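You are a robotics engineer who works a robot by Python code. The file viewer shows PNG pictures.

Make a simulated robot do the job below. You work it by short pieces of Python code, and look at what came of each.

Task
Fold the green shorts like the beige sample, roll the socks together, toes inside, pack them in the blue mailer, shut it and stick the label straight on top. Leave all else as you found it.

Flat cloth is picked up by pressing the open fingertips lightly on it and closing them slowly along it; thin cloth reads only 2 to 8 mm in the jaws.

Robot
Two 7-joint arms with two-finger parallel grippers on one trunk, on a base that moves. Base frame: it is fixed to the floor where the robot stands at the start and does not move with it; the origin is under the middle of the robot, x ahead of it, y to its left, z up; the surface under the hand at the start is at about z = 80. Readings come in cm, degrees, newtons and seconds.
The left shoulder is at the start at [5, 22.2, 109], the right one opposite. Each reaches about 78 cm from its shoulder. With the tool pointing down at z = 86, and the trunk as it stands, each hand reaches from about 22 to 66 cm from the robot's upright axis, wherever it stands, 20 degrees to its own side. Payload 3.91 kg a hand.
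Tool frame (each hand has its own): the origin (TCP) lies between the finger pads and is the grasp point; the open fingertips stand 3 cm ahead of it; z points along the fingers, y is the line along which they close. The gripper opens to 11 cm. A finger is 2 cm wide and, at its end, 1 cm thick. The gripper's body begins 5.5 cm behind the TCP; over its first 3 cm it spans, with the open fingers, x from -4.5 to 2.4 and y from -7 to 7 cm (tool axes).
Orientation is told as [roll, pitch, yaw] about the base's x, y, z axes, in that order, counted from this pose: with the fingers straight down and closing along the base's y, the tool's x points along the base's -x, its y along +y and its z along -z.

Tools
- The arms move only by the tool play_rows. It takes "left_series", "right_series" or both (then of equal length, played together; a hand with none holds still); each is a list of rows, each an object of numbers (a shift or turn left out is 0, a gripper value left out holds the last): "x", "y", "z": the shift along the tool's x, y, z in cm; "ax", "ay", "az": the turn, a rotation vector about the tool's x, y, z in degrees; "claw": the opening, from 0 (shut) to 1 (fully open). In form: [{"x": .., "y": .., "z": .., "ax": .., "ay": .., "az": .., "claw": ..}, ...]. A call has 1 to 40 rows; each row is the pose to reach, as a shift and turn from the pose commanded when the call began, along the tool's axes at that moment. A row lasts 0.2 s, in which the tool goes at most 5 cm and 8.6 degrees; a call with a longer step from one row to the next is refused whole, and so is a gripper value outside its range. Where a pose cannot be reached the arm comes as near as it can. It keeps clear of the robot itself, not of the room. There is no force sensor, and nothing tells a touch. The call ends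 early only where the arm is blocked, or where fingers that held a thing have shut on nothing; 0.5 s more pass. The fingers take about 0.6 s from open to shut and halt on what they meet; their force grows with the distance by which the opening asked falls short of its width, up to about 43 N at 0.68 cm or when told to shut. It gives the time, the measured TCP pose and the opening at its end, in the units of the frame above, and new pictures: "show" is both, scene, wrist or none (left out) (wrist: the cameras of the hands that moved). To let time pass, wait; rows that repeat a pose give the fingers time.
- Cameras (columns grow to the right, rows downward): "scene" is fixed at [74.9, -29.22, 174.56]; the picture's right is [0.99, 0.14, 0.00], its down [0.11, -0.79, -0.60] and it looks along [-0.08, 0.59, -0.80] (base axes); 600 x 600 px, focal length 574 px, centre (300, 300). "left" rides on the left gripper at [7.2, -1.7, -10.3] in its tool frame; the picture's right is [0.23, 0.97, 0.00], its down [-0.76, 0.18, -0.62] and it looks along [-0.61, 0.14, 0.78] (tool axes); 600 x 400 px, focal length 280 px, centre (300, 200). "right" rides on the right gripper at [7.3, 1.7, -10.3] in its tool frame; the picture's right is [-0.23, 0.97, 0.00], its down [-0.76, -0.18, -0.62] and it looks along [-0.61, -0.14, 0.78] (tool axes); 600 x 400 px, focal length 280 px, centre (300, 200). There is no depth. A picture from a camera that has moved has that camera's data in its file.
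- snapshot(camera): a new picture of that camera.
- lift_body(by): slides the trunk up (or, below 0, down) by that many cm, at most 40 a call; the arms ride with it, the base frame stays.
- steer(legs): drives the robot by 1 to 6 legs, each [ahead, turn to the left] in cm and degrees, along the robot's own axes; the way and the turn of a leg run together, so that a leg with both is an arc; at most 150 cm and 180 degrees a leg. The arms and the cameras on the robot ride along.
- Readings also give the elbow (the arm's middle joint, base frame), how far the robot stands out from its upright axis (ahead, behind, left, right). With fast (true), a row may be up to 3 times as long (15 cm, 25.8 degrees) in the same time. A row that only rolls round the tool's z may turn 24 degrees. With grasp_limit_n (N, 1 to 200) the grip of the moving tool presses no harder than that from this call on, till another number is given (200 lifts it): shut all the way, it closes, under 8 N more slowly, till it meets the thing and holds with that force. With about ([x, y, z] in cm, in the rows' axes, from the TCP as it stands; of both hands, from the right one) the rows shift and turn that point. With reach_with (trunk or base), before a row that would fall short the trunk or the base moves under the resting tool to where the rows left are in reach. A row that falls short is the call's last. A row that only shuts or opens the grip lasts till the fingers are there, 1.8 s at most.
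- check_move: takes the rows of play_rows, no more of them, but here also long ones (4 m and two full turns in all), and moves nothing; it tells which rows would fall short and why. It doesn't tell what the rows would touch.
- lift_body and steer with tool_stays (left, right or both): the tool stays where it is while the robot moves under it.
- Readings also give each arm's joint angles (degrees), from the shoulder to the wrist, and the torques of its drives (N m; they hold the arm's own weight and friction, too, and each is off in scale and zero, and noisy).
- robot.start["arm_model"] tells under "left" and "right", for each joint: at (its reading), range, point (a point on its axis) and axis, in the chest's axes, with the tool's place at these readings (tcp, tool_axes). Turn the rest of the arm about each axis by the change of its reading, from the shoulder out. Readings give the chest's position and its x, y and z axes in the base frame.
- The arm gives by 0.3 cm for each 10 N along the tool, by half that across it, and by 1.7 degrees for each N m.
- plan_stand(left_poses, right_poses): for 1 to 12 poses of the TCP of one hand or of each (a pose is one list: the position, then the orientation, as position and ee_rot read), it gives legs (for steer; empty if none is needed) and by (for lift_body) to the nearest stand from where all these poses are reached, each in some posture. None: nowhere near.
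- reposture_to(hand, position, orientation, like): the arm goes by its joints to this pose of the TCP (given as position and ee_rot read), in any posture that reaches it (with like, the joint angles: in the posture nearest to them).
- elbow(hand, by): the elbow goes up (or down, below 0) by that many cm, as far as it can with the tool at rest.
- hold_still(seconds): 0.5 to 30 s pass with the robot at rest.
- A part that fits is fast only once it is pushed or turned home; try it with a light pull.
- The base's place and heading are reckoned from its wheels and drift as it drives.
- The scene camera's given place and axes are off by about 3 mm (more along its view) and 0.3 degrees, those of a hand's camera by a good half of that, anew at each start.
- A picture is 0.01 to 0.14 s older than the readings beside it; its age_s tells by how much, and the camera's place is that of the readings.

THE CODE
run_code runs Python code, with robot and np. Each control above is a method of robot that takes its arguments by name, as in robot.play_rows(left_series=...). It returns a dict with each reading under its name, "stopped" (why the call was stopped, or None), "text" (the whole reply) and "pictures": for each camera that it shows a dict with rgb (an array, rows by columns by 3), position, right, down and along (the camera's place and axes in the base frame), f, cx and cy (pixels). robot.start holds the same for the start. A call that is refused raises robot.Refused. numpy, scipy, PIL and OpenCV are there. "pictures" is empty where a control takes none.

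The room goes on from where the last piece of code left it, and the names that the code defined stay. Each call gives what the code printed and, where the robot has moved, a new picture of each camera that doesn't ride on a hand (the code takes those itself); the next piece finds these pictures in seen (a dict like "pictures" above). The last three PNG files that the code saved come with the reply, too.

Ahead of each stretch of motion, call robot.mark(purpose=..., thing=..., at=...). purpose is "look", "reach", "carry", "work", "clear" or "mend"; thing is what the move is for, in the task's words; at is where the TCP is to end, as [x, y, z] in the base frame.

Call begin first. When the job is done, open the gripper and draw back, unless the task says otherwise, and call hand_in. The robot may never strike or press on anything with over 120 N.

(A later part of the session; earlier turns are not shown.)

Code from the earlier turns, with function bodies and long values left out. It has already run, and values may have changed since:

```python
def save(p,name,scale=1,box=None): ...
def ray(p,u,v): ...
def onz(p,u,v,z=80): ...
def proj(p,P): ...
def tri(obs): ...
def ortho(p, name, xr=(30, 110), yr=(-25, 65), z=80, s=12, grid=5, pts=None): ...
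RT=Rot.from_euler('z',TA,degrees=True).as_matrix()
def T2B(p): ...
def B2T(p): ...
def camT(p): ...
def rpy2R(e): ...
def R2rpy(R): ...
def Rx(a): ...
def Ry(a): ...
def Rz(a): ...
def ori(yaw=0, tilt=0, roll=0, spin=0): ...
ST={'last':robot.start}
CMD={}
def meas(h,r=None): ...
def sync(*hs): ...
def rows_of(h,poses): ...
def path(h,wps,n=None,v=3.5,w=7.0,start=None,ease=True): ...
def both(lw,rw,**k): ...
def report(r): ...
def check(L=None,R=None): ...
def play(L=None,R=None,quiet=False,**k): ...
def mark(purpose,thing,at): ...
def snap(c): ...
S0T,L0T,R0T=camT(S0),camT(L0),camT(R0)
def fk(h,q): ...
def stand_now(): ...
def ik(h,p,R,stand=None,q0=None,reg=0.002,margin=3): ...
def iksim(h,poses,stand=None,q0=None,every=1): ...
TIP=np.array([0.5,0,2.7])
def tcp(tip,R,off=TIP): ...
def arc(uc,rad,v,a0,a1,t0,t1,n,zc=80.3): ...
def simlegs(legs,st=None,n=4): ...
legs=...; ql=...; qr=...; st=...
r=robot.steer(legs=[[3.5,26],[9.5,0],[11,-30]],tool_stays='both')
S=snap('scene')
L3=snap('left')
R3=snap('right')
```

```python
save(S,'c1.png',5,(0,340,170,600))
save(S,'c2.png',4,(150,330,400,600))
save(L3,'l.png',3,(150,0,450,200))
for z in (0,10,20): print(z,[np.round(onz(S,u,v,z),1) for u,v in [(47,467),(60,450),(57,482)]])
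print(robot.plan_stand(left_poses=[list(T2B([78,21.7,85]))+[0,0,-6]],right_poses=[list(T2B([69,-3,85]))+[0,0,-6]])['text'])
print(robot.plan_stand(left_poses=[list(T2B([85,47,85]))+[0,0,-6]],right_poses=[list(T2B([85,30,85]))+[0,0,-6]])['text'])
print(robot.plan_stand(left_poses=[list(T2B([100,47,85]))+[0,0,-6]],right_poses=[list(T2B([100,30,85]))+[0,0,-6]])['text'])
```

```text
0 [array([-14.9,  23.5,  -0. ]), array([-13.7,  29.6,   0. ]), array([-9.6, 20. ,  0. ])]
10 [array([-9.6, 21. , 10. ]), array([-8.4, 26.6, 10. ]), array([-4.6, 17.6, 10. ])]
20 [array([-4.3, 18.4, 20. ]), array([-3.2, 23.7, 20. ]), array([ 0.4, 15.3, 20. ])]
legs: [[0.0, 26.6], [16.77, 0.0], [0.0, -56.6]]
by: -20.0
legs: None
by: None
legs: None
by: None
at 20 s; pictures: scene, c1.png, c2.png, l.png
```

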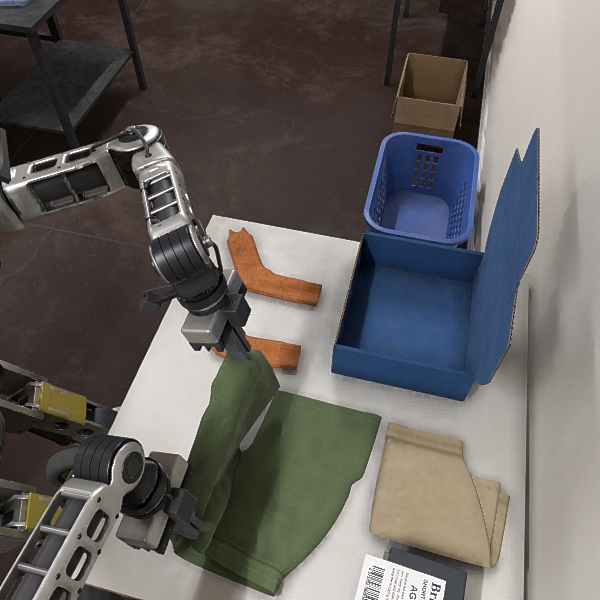

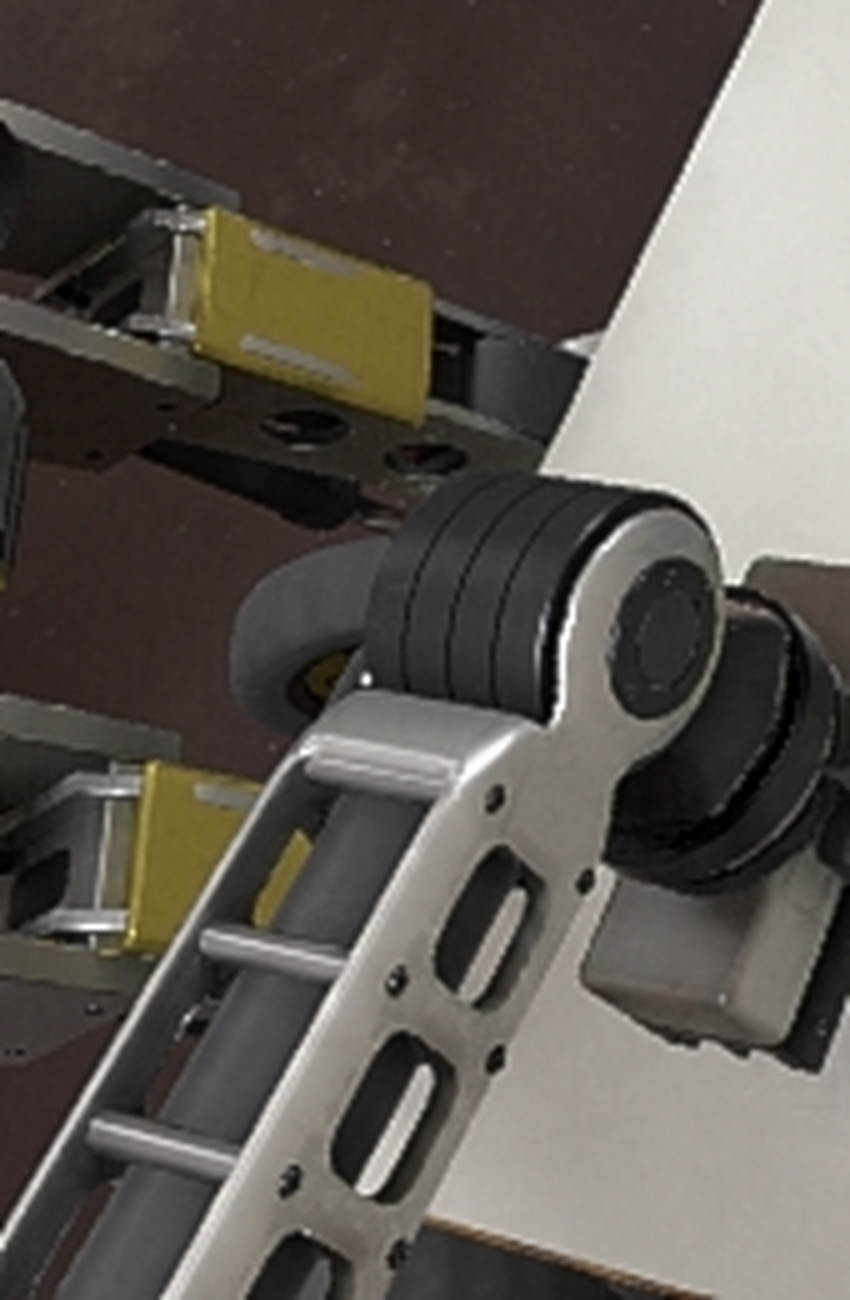

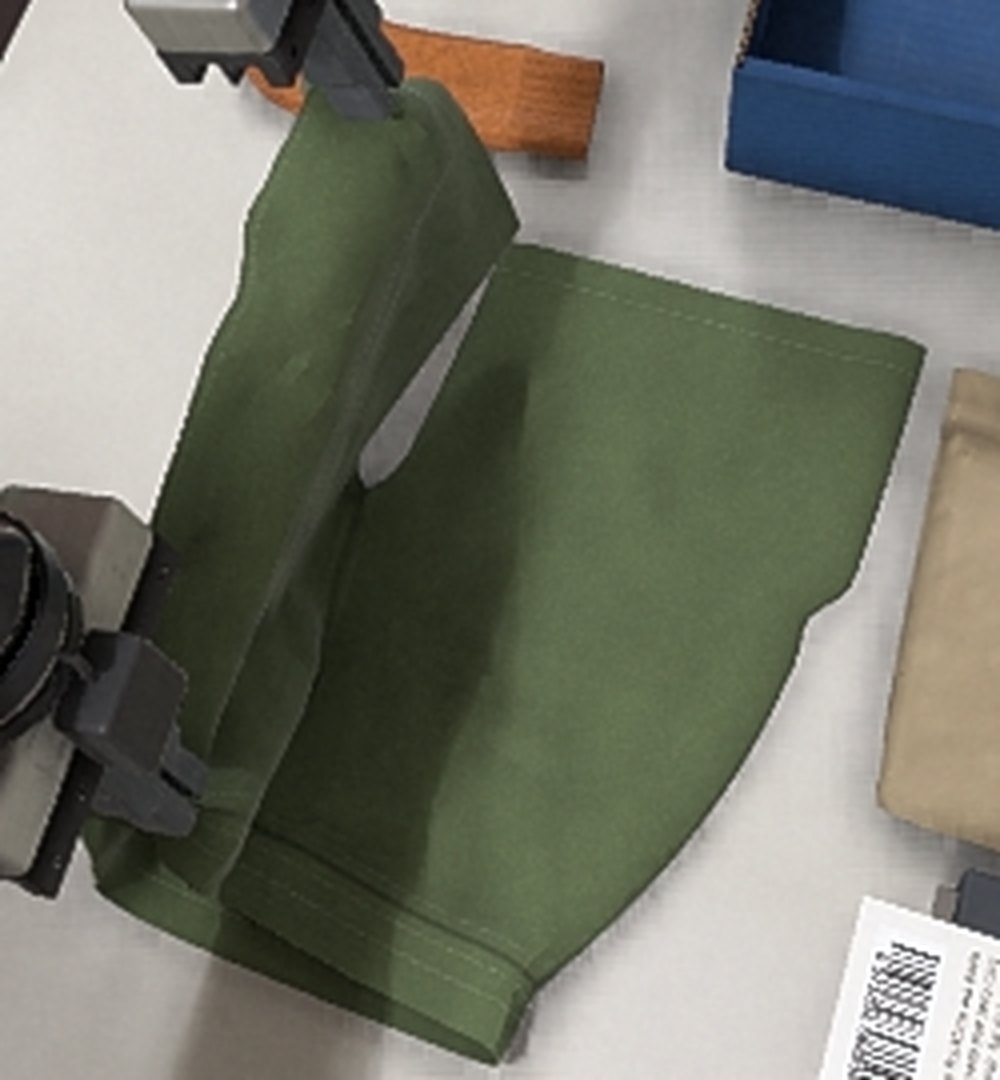

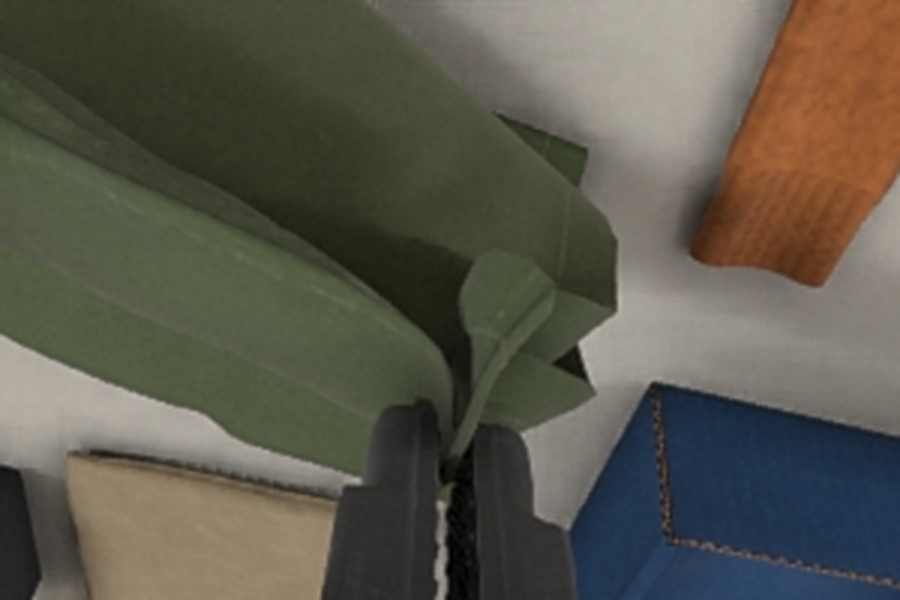

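```python
import time
def P6(p,R): return [float(a) for a in T2B(p)]+[float(a) for a in R2rpy(RT@R)]
def ps(L=None,R=None):
    k={}
    if L:k['left_poses']=[P6(*a[:2]) for a in L]
    if R:k['right_poses']=[P6(*a[:2]) for a in R]
    r=robot.plan_stand(**k)
    if r['legs'] is None: return None
    st=simlegs(r['legs'])[-1] if r['legs'] else stand_now()
    return np.round(st[:3],1),r['by']
V=ori(0,0)
for u,v in [(78,22),(82,22),(86,22),(90,22),(82,35),(86,35),(90,35),(82,47),(86,47),(90,47)]:
    t=time.time();print('L',u,v,ps(L=[([u,v,85],V)]),'R',ps(R=[([u,v,85],V)]),round(time.time()-t,1))
```

```text
L 78 22 (array([ 17.6,  17.4, -36.6]), -20.0) R (array([24.5, 20.3, 23.4]), -20.0) 0.4
L 82 22 (array([ 24.5,  20.3, -36.6]), -20.0) R (array([24.5, 20.3, 38.4]), -20.0) 0.3
L 86 22 (array([ 58.2, -38.6,   8.4]), 0.0) R (array([21.5, 27.2, 53.4]), -20.0) 0.3
L 90 22 (array([ 75. , -39.5,  23.4]), 0.0) R (array([24.5, 20.3, 83.4]), -20.0) 0.3
L 82 35 (array([ 24.5,  20.3, -36.6]), -20.0) R (array([21.5, 27.2, 53.4]), -20.0) 0.4
L 86 35 (array([ 24.5,  20.3, -36.6]), -20.0) R (array([24.5, 20.3, 83.4]), -20.0) 0.3
L 90 35 (array([ 24.5,  20.3, -36.6]), -20.0) R (array([24.5, 20.3, 83.4]), -20.0) 0.3
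L 82 47 (array([ 24.5,  20.3, -36.6]), -20.0) R (array([24.5, 20.3, 83.4]), -20.0) 0.3
L 86 47 (array([ 24.5,  20.3, -36.6]), -20.0) R (array([21.5, 27.2, 83.4]), -20.0) 0.3
L 90 47 (array([ 24.5,  20.3, -36.6]), -20.0) R (array([24.5, 20.3, 83.4]), -20.0) 0.3
at 20 s; pictures: scene
```

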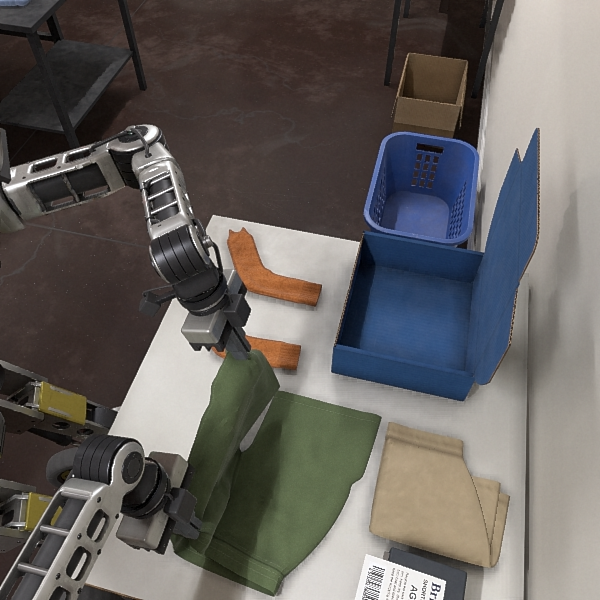

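```python
for uv in [(595,393),(617,312),(617,240),(588,148)]:
    print(uv,tri([(S,150+518/4,330+228/4),(L3,150+uv[0]/3,uv[1]/3)]))
print(onz(L3,150+588/3,148/3,80.6),onz(S,150+510/4,330+243/4,80.6))
# base drift check with the box corners
print('box bl',onz(L3,150+655/3,383/3,80),onz(S,320+47/4,110+1047/4,80))
print('box top',tri([(S,320+55/4,110+945/4),(L3,150+668/3,542/3)]))
print('far hem',onz(S,150+925/4,330+348/4,80.8),'far waist',onz(S,150+497/4,330+1065/4,80.8),'crotch',onz(S,150+365/4,330+488/4,80.5))
save(R3,'r.png',3,(200,0,600,200))
```

```text
(595, 393) (array([63.31628443, 24.5879181 , 89.07781353]), [1.89, 1.89])
(617, 312) (array([62.81094996, 25.66555884, 85.88843315]), [1.41, 1.41])
(617, 240) (array([62.31679508, 26.20960499, 83.22218036]), [0.67, 0.67])
(588, 148) (array([61.54589216, 25.97643251, 80.85831013]), [0.7, 0.7])
[61.26999064 25.39108014 80.6       ] [61.58462134 25.99313814 80.6       ]
box bl [70.64810441 31.95623699 80.        ] [70.34182344 32.61007774 80.        ]
box top (array([70.34369712, 31.96312764, 89.42742334]), [0.29, 0.29])
far hem [80.8209946  25.30469278 80.8       ] far waist [70.06355818 -6.83551063 80.8       ] crotch [58.63792799 13.26747134 80.5       ]
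at 20 s; pictures: r.png
```

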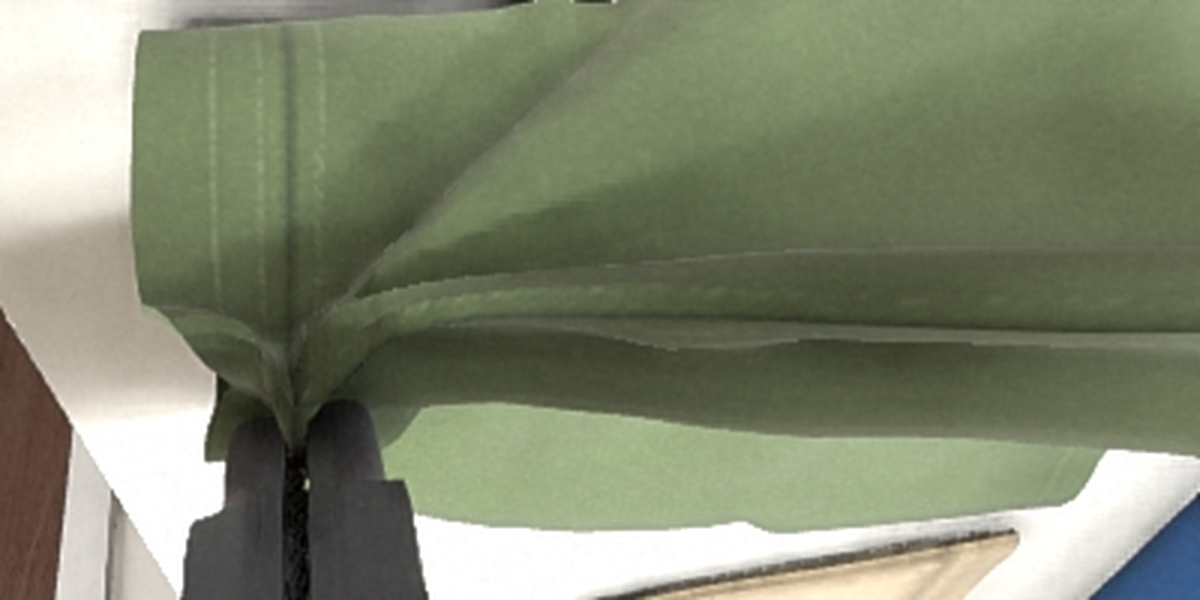

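```python
def W(tip,R,c=None,off=TIP): return (tcp(tip,R,off),R,c)
lw=[W([61.5,21.5,97.2],ori(0,10)),W([66.5,21.5,94],ori(0,6)),W([71.5,21.5,90],ori(0,14)),W([75.5,21.5,85.5],ori(0,23))]
rw=[W([60,-3,90.2],ori(0,8)),W([62.8,-3,88.6],ori(0,-4)),W([65.3,-3,86.2],ori(0,-16)),W([67,-3,83.8],ori(0,-28))]
Lp,Rp=both(lw,rw,v=2.2)
print(len(Lp));check(Lp,Rp)
iksim('left',Lp,every=3);iksim('right',Rp,every=3);
```

```text
13
every row is in reach
left 0 [ 57.6  21.3 101.8] [ 98   9 -79  89  84 -92  56] 0.0 0.0 elb [ 35.  44. 114.] wr [ 52.  21. 120.]
left 3 [62.5 21.5 99.4] [ 97  -1 -81  65  86 -94  42] 0.0 0.0 elb [ 37.  39. 113.] wr [ 59.  21. 118.]
left 6 [68.  21.5 95.8] [ 94 -13 -84  38  84 -89  27] 0.0 0.0 elb [ 39.  33. 111.] wr [ 65.  21. 115.]
left 9 [72.7 21.5 91.2] [ 90 -20 -89  24  83 -74  21] 0.04 0.1 elb [ 39.  30. 109.] wr [ 67.  22. 109.]
left 12 [74.9 21.5 88.2] [ 86 -20 -90  23  79 -65  22] 0.32 0.8 elb [ 39.  30. 107.] wr [ 67.  22. 106.]
right 0 [57.2 -3.3 93.6] [ 118   71 -114  136  -99   85  -92] 0.0 0.0 elb [ 48. -32. 114.] wr [ 52.  -3. 112.]
right 3 [60.6 -3.  92.8] [ 115   66 -113  121  -88   83 -104] 0.0 0.0 elb [ 49. -30. 114.] wr [ 59.  -3. 112.]
right 6 [64.3 -3.  90.6] [ 109   60 -113  101  -76   85 -119] 0.0 0.0 elb [ 52. -27. 114.] wr [ 67.  -3. 110.]
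right 9 [67.4 -3.  87.7] [ 100   51 -113   79  -65   90 -132] 0.0 0.0 elb [ 54. -23. 112.] wr [ 74.  -3. 106.]
right 12 [68.7 -3.  85.9] [  95   45 -112   65  -60   96 -140] 0.0 0.0 elb [ 56. -20. 110.] wr [ 78.  -3. 103.]
at 20 s; pictures: scene
```

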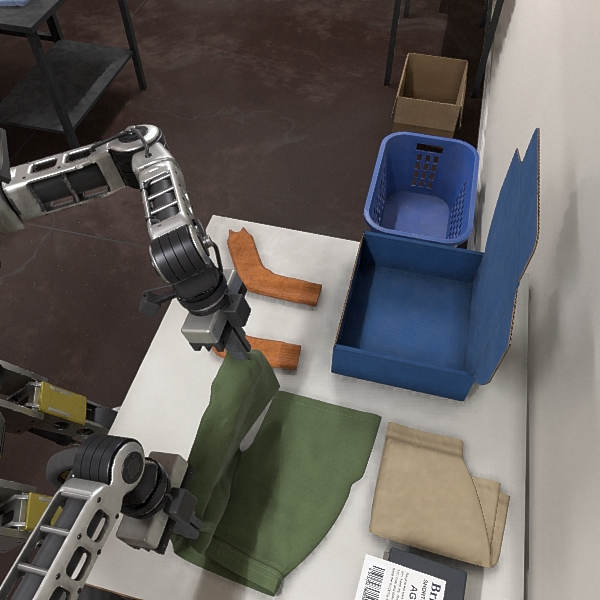

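```python
mark('work','fold green shorts, near leg onto far leg',lw[-1][0])
r=play(Lp,Rp)
S=snap('scene');ortho(S,'o0.png',xr=(40,100),yr=(-15,40),z=81,s=16)
L3=snap('left');R3=snap('right');save(L3,'l.png',1.5);save(R3,'r.png',1.5)
```

```text
left T [74.77 21.52 88.21] err [-0.14  0.02  0.03] rot err 0.3 z [ 0.39 -0.   -0.92] w 0.44 q [85.3, -23.9, -84.6, 15.5, 75.3, -65.7, 17.3] elb [ 39.  28. 107.]
right T [68.7  -3.   85.95] err [-0.01  0.    0.  ] rot err 0.5 z [-0.46 -0.   -0.89] w 0.21 q [94.6, 45.0, -111.9, 65.7, -61.0, 95.5, -139.3] elb [ 56. -20. 110.]
base T [13.9  7.8] hd 23.5 chest z 109.04 out [64.0, 29.0, 29.0, 49.0] stopped None t 23.2
at 23 s; pictures: scene, o0.png, l.png, r.png
```

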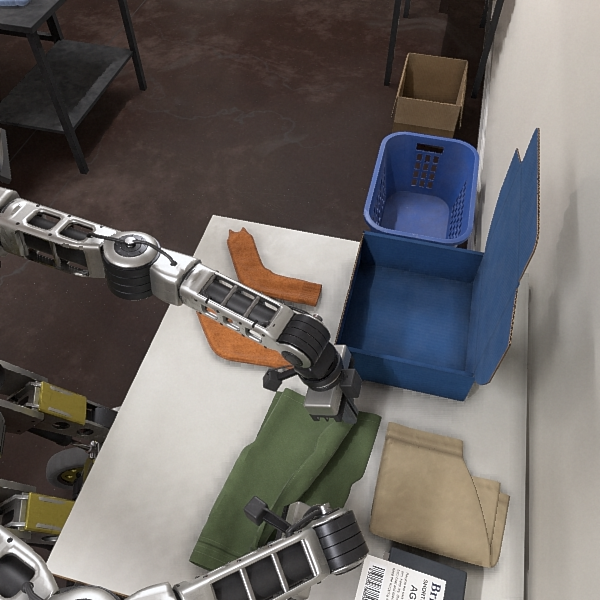

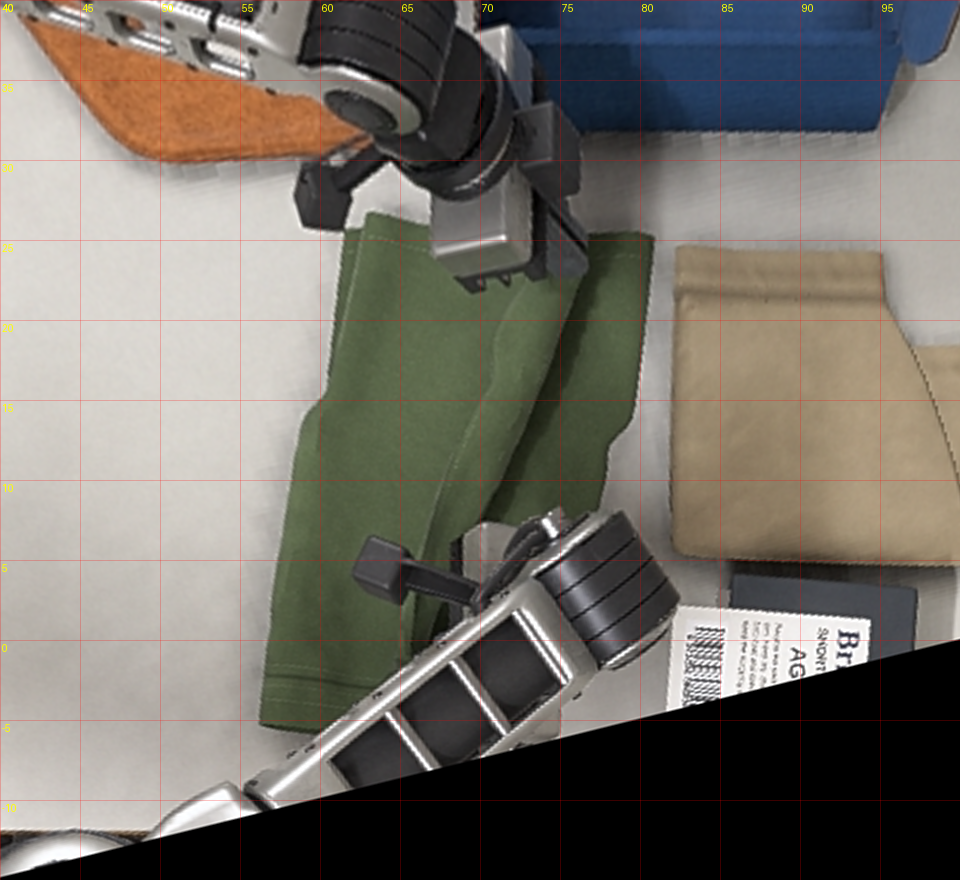

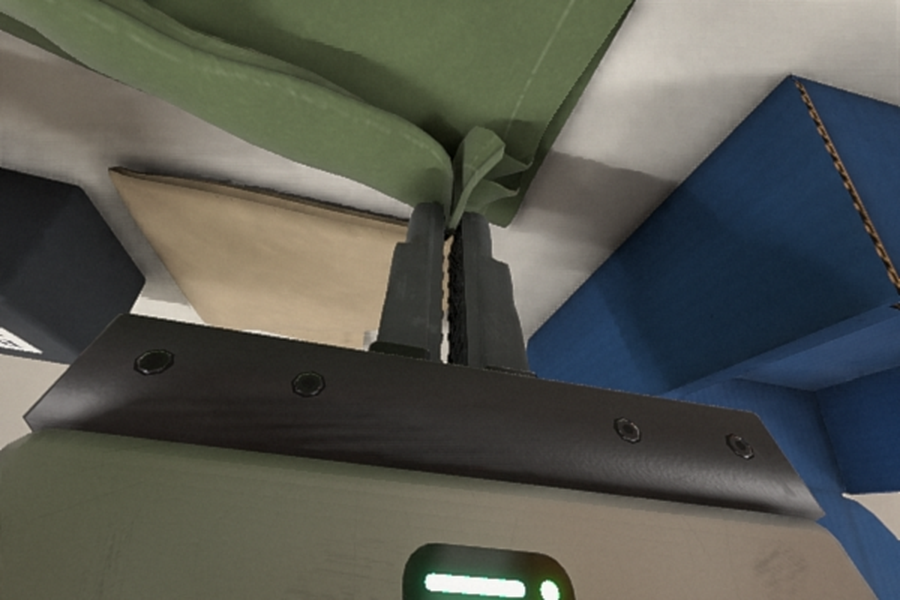

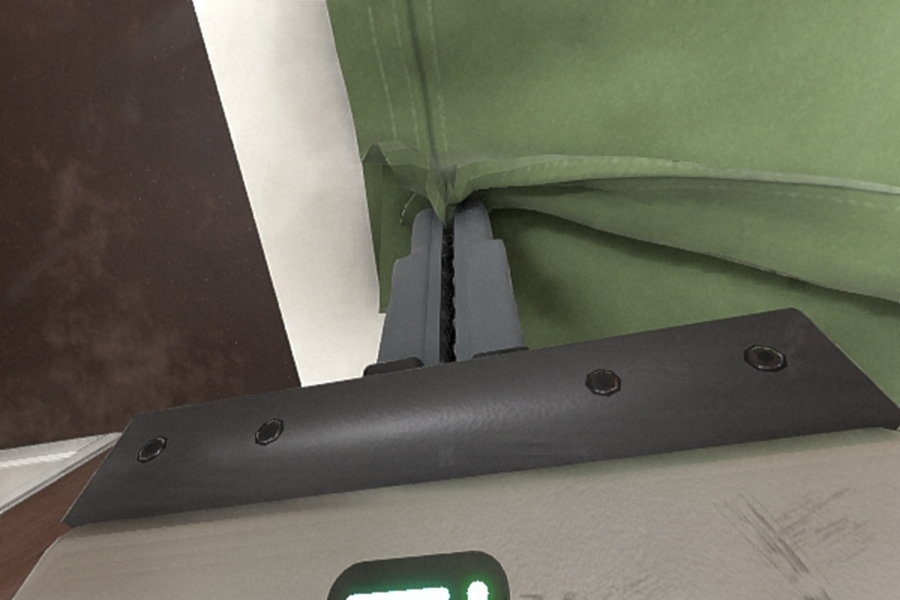

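```python
lw=[W([76.2,21.5,84.6],ori(0,28),3.0/11),W([76.0,21.5,88],ori(0,28),4.5/11),W([73,21.5,95],ori(0,20),4.5/11)]
rw=[W([67.4,-3,83.4],ori(0,-28),3.0/11),W([68.5,-3,87],ori(0,-24),4.5/11),W([66,-3,95],ori(0,-5),4.5/11)]
Lp,Rp=both(lw,rw,v=2.5)
print(len(Lp));check(Lp,Rp)
mark('clear','green shorts',lw[-1][0])
r=play(Lp,Rp)
S=snap('scene');ortho(S,'o0.png',xr=(40,100),yr=(-15,40),z=81,s=16)
L3=snap('left');R3=snap('right');save(L3,'l.png',1.5);save(R3,'r.png',1.5)
```

```text
8
every row is in reach
left T [72.52 21.44 97.71] err [-0.03 -0.06  0.  ] rot err 0.1 z [ 0.34 -0.   -0.94] w 4.54 q [96.2, -16.7, -85.4, 30.5, 82.6, -78.3, 24.4] elb [ 39.  31. 112.]
right T [66.69 -3.01 97.67] err [-0.04 -0.01  0.02] rot err 0.2 z [-0.09  0.   -1.  ] w 4.51 q [115.3, 57.4, -110.2, 94.8, -72.5, 92.8, -121.5] elb [ 52. -27. 116.]
base T [13.9  7.8] hd 23.5 chest z 109.11 out [62.0, 29.0, 29.0, 53.0] stopped None t 25.2
at 25 s; pictures: scene, o0.png, l.png, r.png
```

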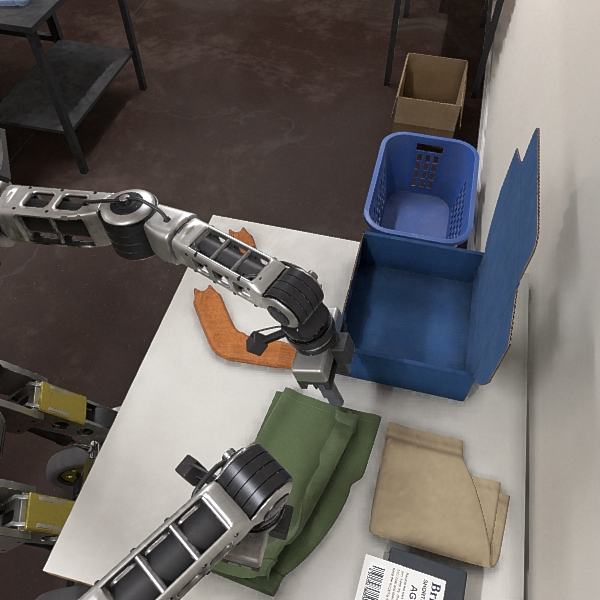

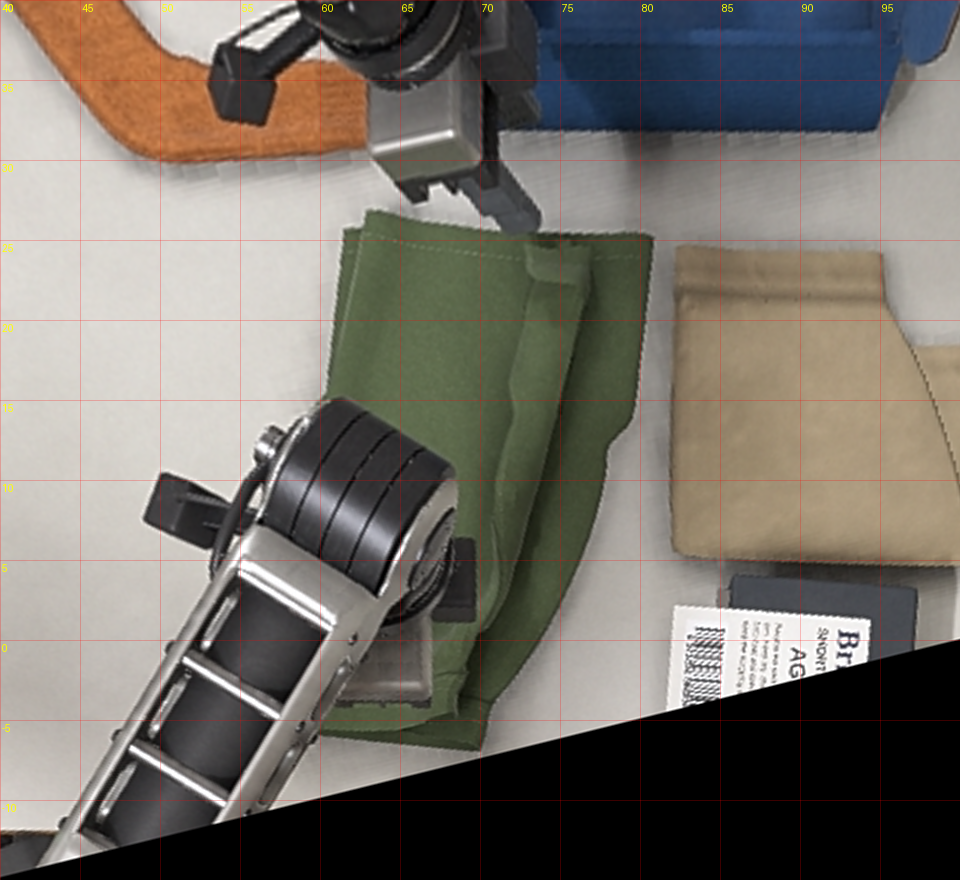

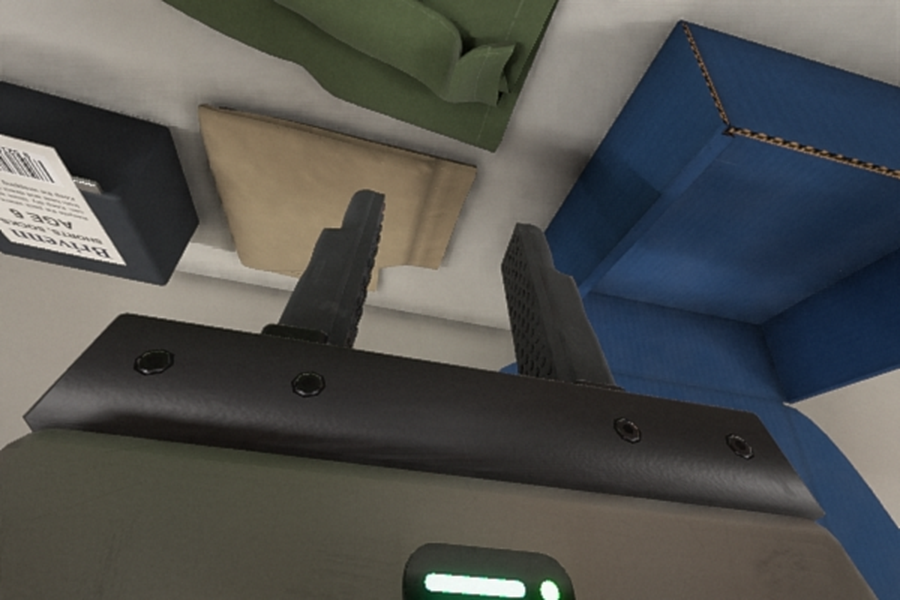

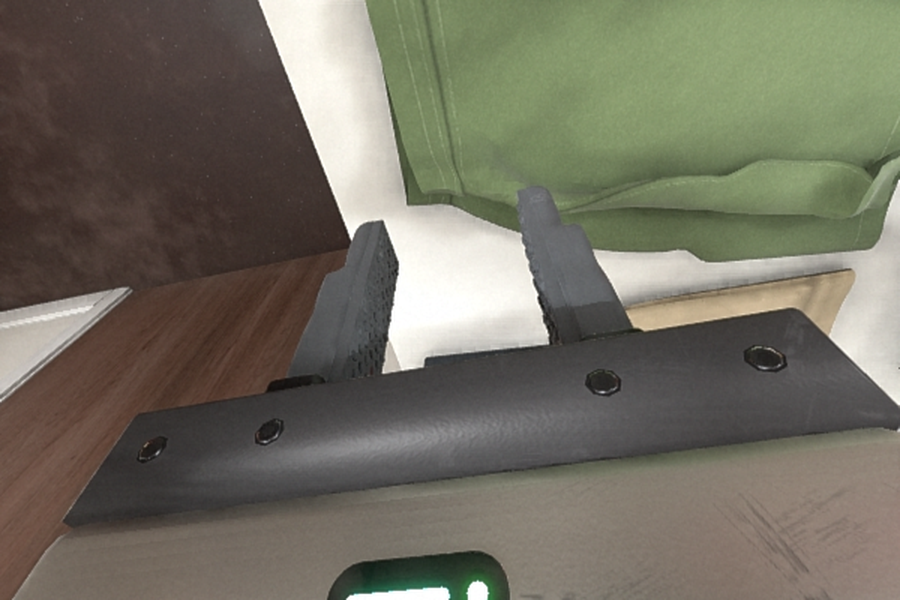

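```python
LOW=np.array([1.0,0,3.0])
def Wl(tip,R,c=None): return W(tip,R,c,LOW)
lw=[Wl([67.5,19.3,85.5],ori(0,30),7.3/11),Wl([68.5,19.3,81.2],ori(0,35)),Wl([75,19.3,81.1],ori(0,38)),Wl([81.2,19.3,81.0],ori(0,43)),Wl([80.5,19.3,85],ori(0,40)),Wl([73,20,93],ori(0,25))]
rw=[Wl([65,2.2,85.5],ori(0,22),7.3/11),Wl([66,2.2,81.2],ori(0,30)),Wl([72,2.2,81.1],ori(0,30)),Wl([78.2,2.2,81.0],ori(0,30)),Wl([77.5,2.2,85],ori(0,28)),Wl([70,0,93],ori(0,15))]
L1_,R1_=both(lw[:2],rw[:2],v=3.2)
def cont(Lp,Rp,lw,rw,**k):
    def st(S,h):
        cs=[c for _,_,c in S if c is not None];return (S[-1][0],S[-1][1],cs[-1] if cs else None)
    n=max(len(path('left',lw,start=st(Lp,'left'),**k)),len(path('right',rw,start=st(Rp,'right'),**k)))
    return Lp+path('left',lw,n=n,start=st(Lp,'left'),**k),Rp+path('right',rw,n=n,start=st(Rp,'right'),**k)
Lp,Rp=cont(L1_,R1_,lw[2:4],rw[2:4],v=1.4,ease=False)
Lp,Rp=cont(Lp,Rp,lw[4:],rw[4:],v=3.2)
print(len(Lp));c=check(Lp,Rp)
if 'every row' in c['text']:
    mark('mend','green shorts, smooth the curled side seam',lw[3][0])
    r=play(Lp,Rp)
    S=snap('scene');ortho(S,'o0.png',xr=(40,100),yr=(-15,40),z=81,s=16)
    L3=snap('left');R3=snap('right');save(L3,'l.png',1.5);save(R3,'r.png',1.5)
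```

```text
22
left hand would fall short: row 16, 17, 18, 19 (row 16: joint 2 at its end (1 is at the shoulder); short by 1.3 cm and 1.0 degrees; another posture of the arm reaches the last pose; with reach_with the robot looks for a place from which the rows are in reach)
at 25 s; pictures: scene
```

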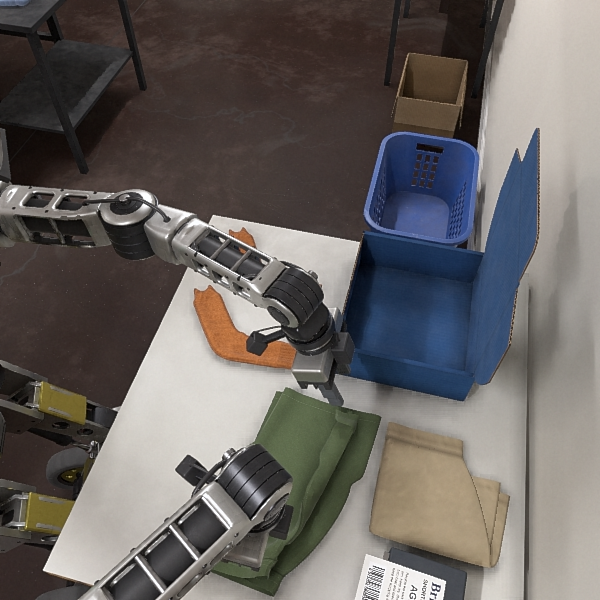

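```python
lw=[Wl([67.5,19.3,85.5],ori(-8,30),7.3/11),Wl([68.5,19.3,81.2],ori(-10,38)),Wl([75,19.3,81.1],ori(-12,42)),Wl([80.6,19.3,81.0],ori(-13,47)),Wl([80,19.3,85],ori(-12,44)),Wl([73,21,93],ori(-5,25))]
L1_,R1_=both(lw[:2],rw[:2],v=3.2)
Lp,Rp=cont(L1_,R1_,lw[2:4],rw[2:4],v=1.4,ease=False)
Lp,Rp=cont(Lp,Rp,lw[4:],rw[4:],v=3.2)
print(len(Lp));c=check(Lp,Rp)
if 'every row' in c['text']:
    mark('mend','green shorts, smooth the curled side seam',lw[3][0])
    r=play(Lp,Rp)
    S=snap('scene');ortho(S,'o0.png',xr=(40,100),yr=(-15,40),z=81,s=16)
    L3=snap('left');R3=snap('right');save(L3,'l.png',1.5);save(R3,'r.png',1.5)
```

```text
22
every row is in reach
left T [72.57 21.03 96.19] err [-0.07 -0.    0.05] rot err 0.3 z [ 0.42 -0.04 -0.91] w 7.35 q [94.1, -10.2, -87.7, 43.7, 80.8, -71.4, 26.9] elb [ 39.  35. 111.]
right T [ 7.012e+01 -6.000e-02  9.619e+01] err [-0.07 -0.06  0.03] rot err 0.3 z [ 0.26 -0.   -0.97] w 7.31 q [116.2, 55.1, -114.1, 102.0, -90.2, 79.5, -111.6] elb [ 52. -26. 117.]
base T [13.9  7.8] hd 23.5 chest z 109.13 out [63.0, 29.0, 29.0, 53.0] stopped None t 30.0
at 30 s; pictures: scene, o0.png, l.png, r.png
```

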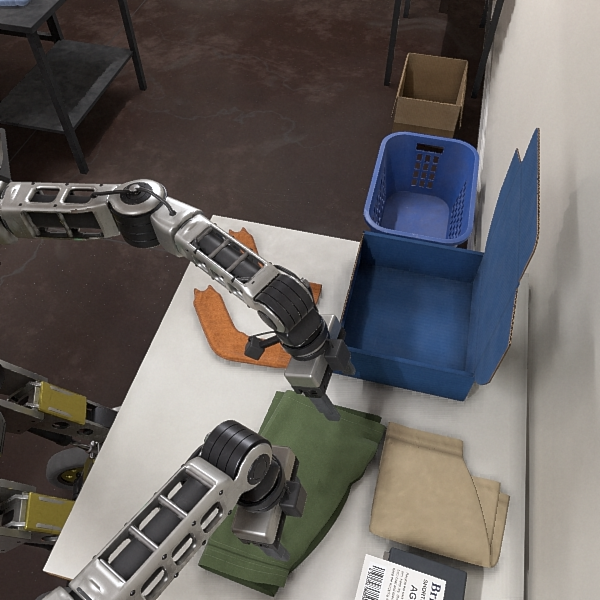

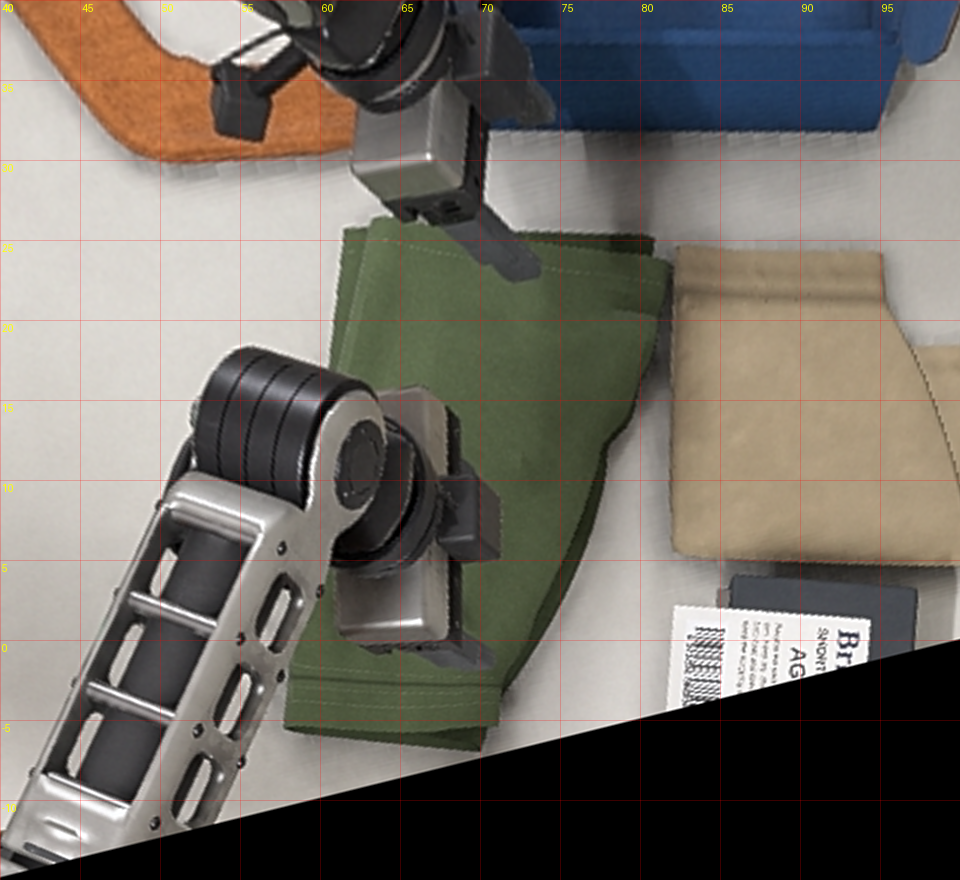

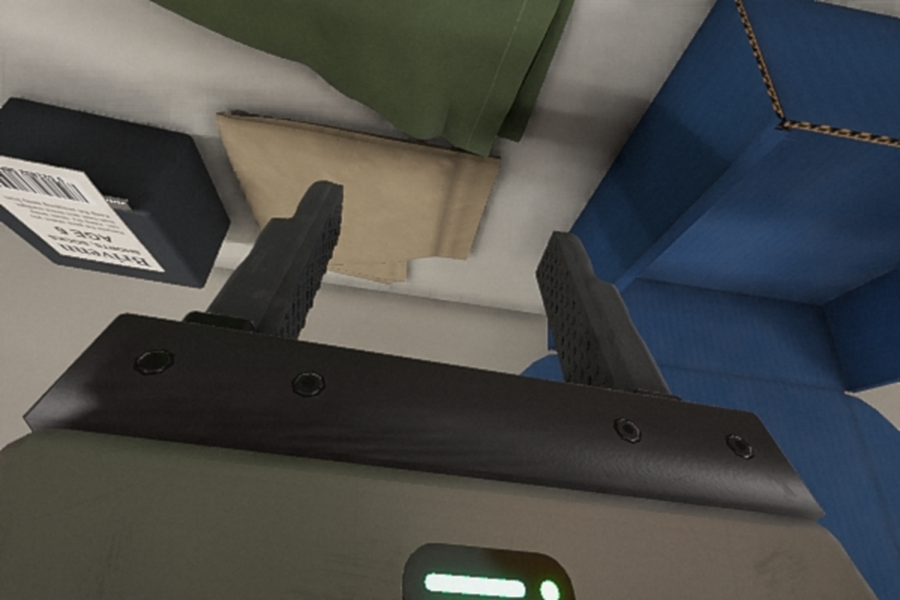

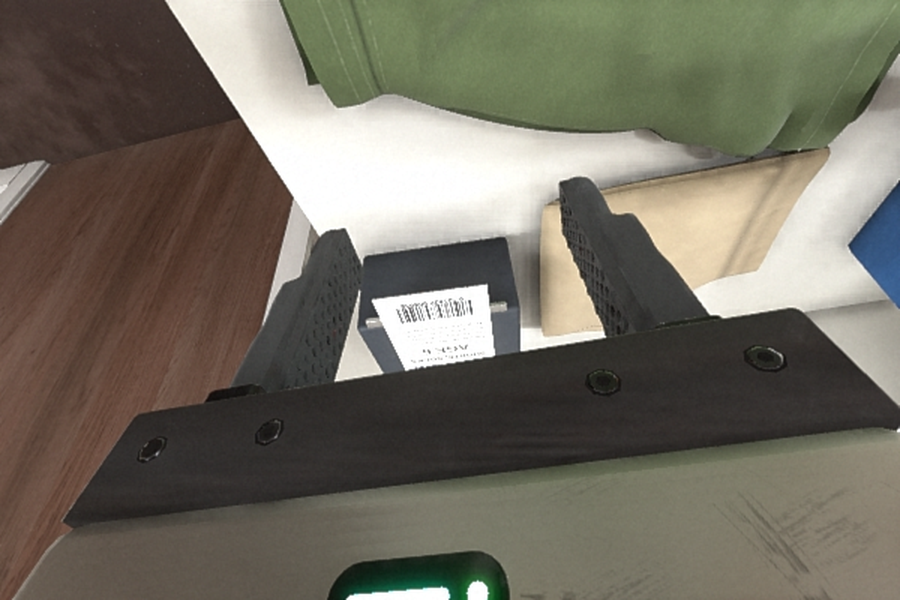

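```python
L4,R4,S4=L3,R3,S
k=1.5
def sc(u,v): return (350+u/5,400+v/5)
print('sample waist/centre',tri([(S0T,*sc(195,112)),(L4,500/k,157/k),(R4,829/k,150/k)]))
print('sample waist/side',tri([(S0T,*sc(565,203)),(L4,468/k,259/k),(R4,757/k,270/k)]))
print('sample crease/centre',tri([(S0T,*sc(100,655)),(L4,218/k,114/k),(R4,541/k,208/k)]))
print('sample hem upper',tri([(S0T,*sc(752,415)),(L4,405/k,279/k)]))
print('sample hem lower',tri([(S0T,*sc(798,482)),(L4,390/k,284/k)]))
print('sample crease/side',tri([(S0T,*sc(712,838)),(R4,545/k,335/k)]))
print('label near-left',tri([(S0T,*sc(80,770)),(L4,82/k,170/k),(R4,487/k,284/k)]))
print('label far-left',tri([(S0T,*sc(482,905)),(L4,164/k,270/k)]))
save(L4,'l.png',5,(0,50,200,220));save(R4,'r.png',6,(220,140,380,260))
ortho(L4,'o1.png',xr=(78,108),yr=(0,30),z=81.5,s=28)
```

```text
sample waist/centre (array([82.26312706, 24.24939347, 80.86007681]), [0.3, 0.3, 0.14])
sample waist/side (array([95.16276813, 24.06942111, 80.8315484 ]), [0.22, 0.18, 0.05])
sample crease/centre (array([82.20732373,  5.34110303, 80.98211433]), [0.27, 0.11, 0.35])
sample hem upper (array([101.72900997,  18.21658743,  80.40905926]), [0.29, 0.29])
sample hem lower (array([103.32380285,  16.46770358,  80.36692746]), [0.17, 0.17])
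sample crease/side (array([101.06364524,   4.76216814,  80.65240925]), [0.15, 0.15])
label near-left (array([81.76141716,  0.41663042, 87.4194083 ]), [0.13, 0.1, 0.06])
label far-left (array([93.14625472, -0.41262882, 87.4500815 ]), [0.18, 0.18])
at 30 s; pictures: l.png, r.png, o1.png
```

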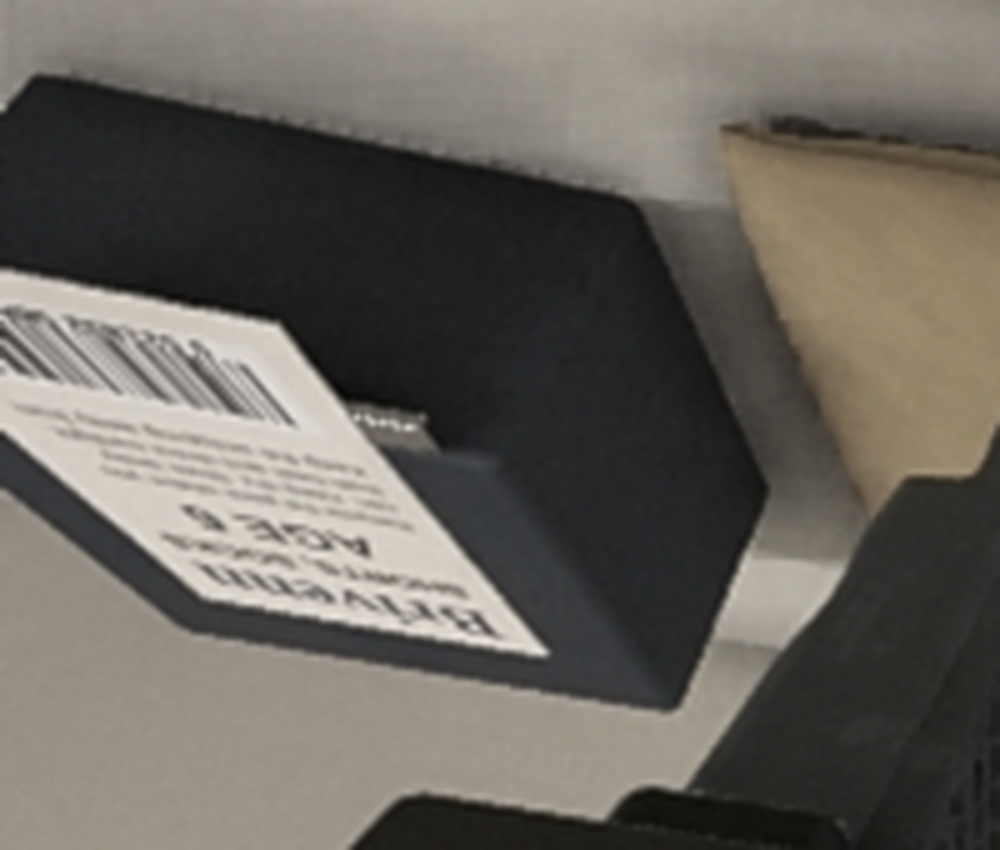

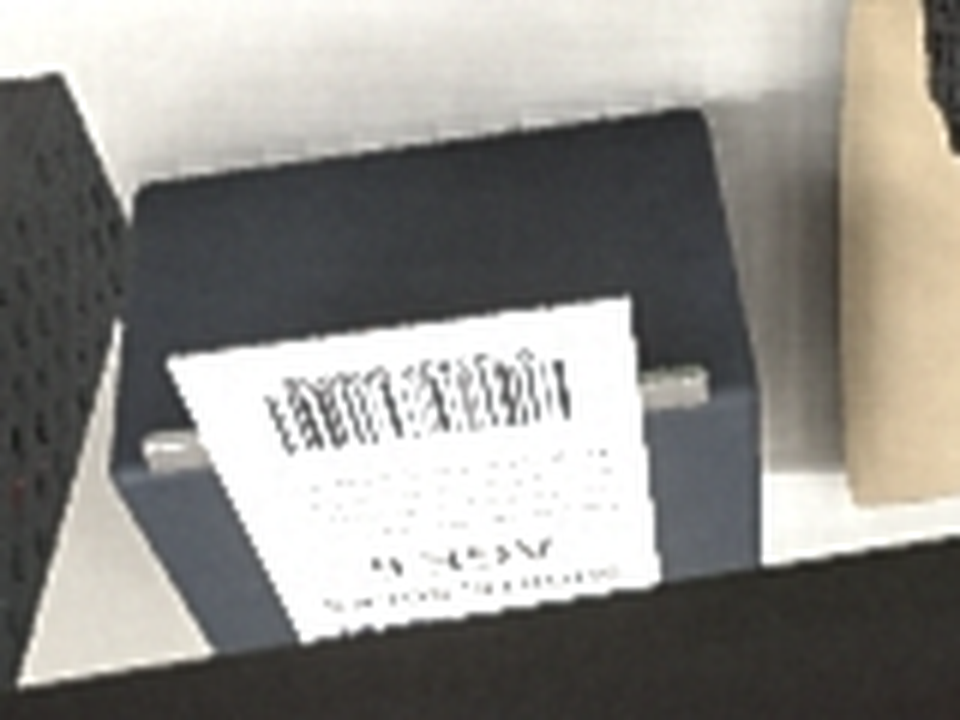

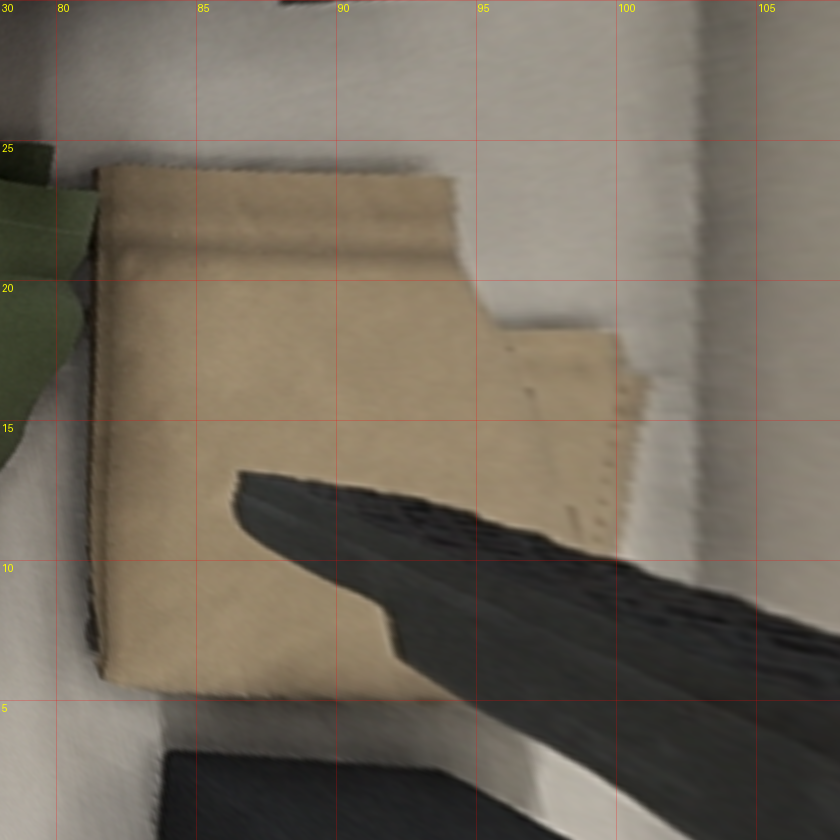

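```python
legs=[[0,62],[17,0],[5,-80],[3.5,0]]
print(np.round(simlegs(legs,n=2),1))
mark('reach','green shorts waist, from the middle of the table',[71,3,96])
r=robot.steer(legs=legs);ST['last']=r;sync();report(r)
S=snap('scene');ortho(S,'o0.png',xr=(30,100),yr=(-15,68),z=81,s=13)
L3=snap('left');R3=snap('right');save(L3,'l.png',1.5);save(R3,'r.png',1.5)
```

```text
[[ 13.7   7.5  54.4 109.1]
 [ 13.7   7.5  85.4 109.1]
 [ 14.4  16.   85.4 109.1]
 [ 15.1  24.4  85.4 109.1]
 [ 16.1  26.7  45.4 109.1]
 [ 18.3  27.7   5.4 109.1]
 [ 20.   27.9   5.4 109.1]
 [ 21.8  28.    5.4 109.1]]
left T [82.18 21.52 96.09] err [0. 0. 0.] rot err 0.0 z [ 0.39 -0.17 -0.91] w 7.35 q [94.0, -10.4, -87.6, 43.4, 80.3, -71.6, 27.0] elb [ 55.  45. 111.]
right T [73.01  2.42 96.12] err [0. 0. 0.] rot err 0.0 z [ 0.24 -0.09 -0.97] w 7.31 q [115.9, 55.0, -113.9, 101.8, -90.3, 79.4, -111.7] elb [ 48. -16. 116.]
base T [22.1 28.1] hd 4.2 chest z 109.13 out [63.0, 29.0, 29.0, 53.0] stopped None t 38.4
at 38 s; pictures: scene, o0.png, l.png, r.png
```

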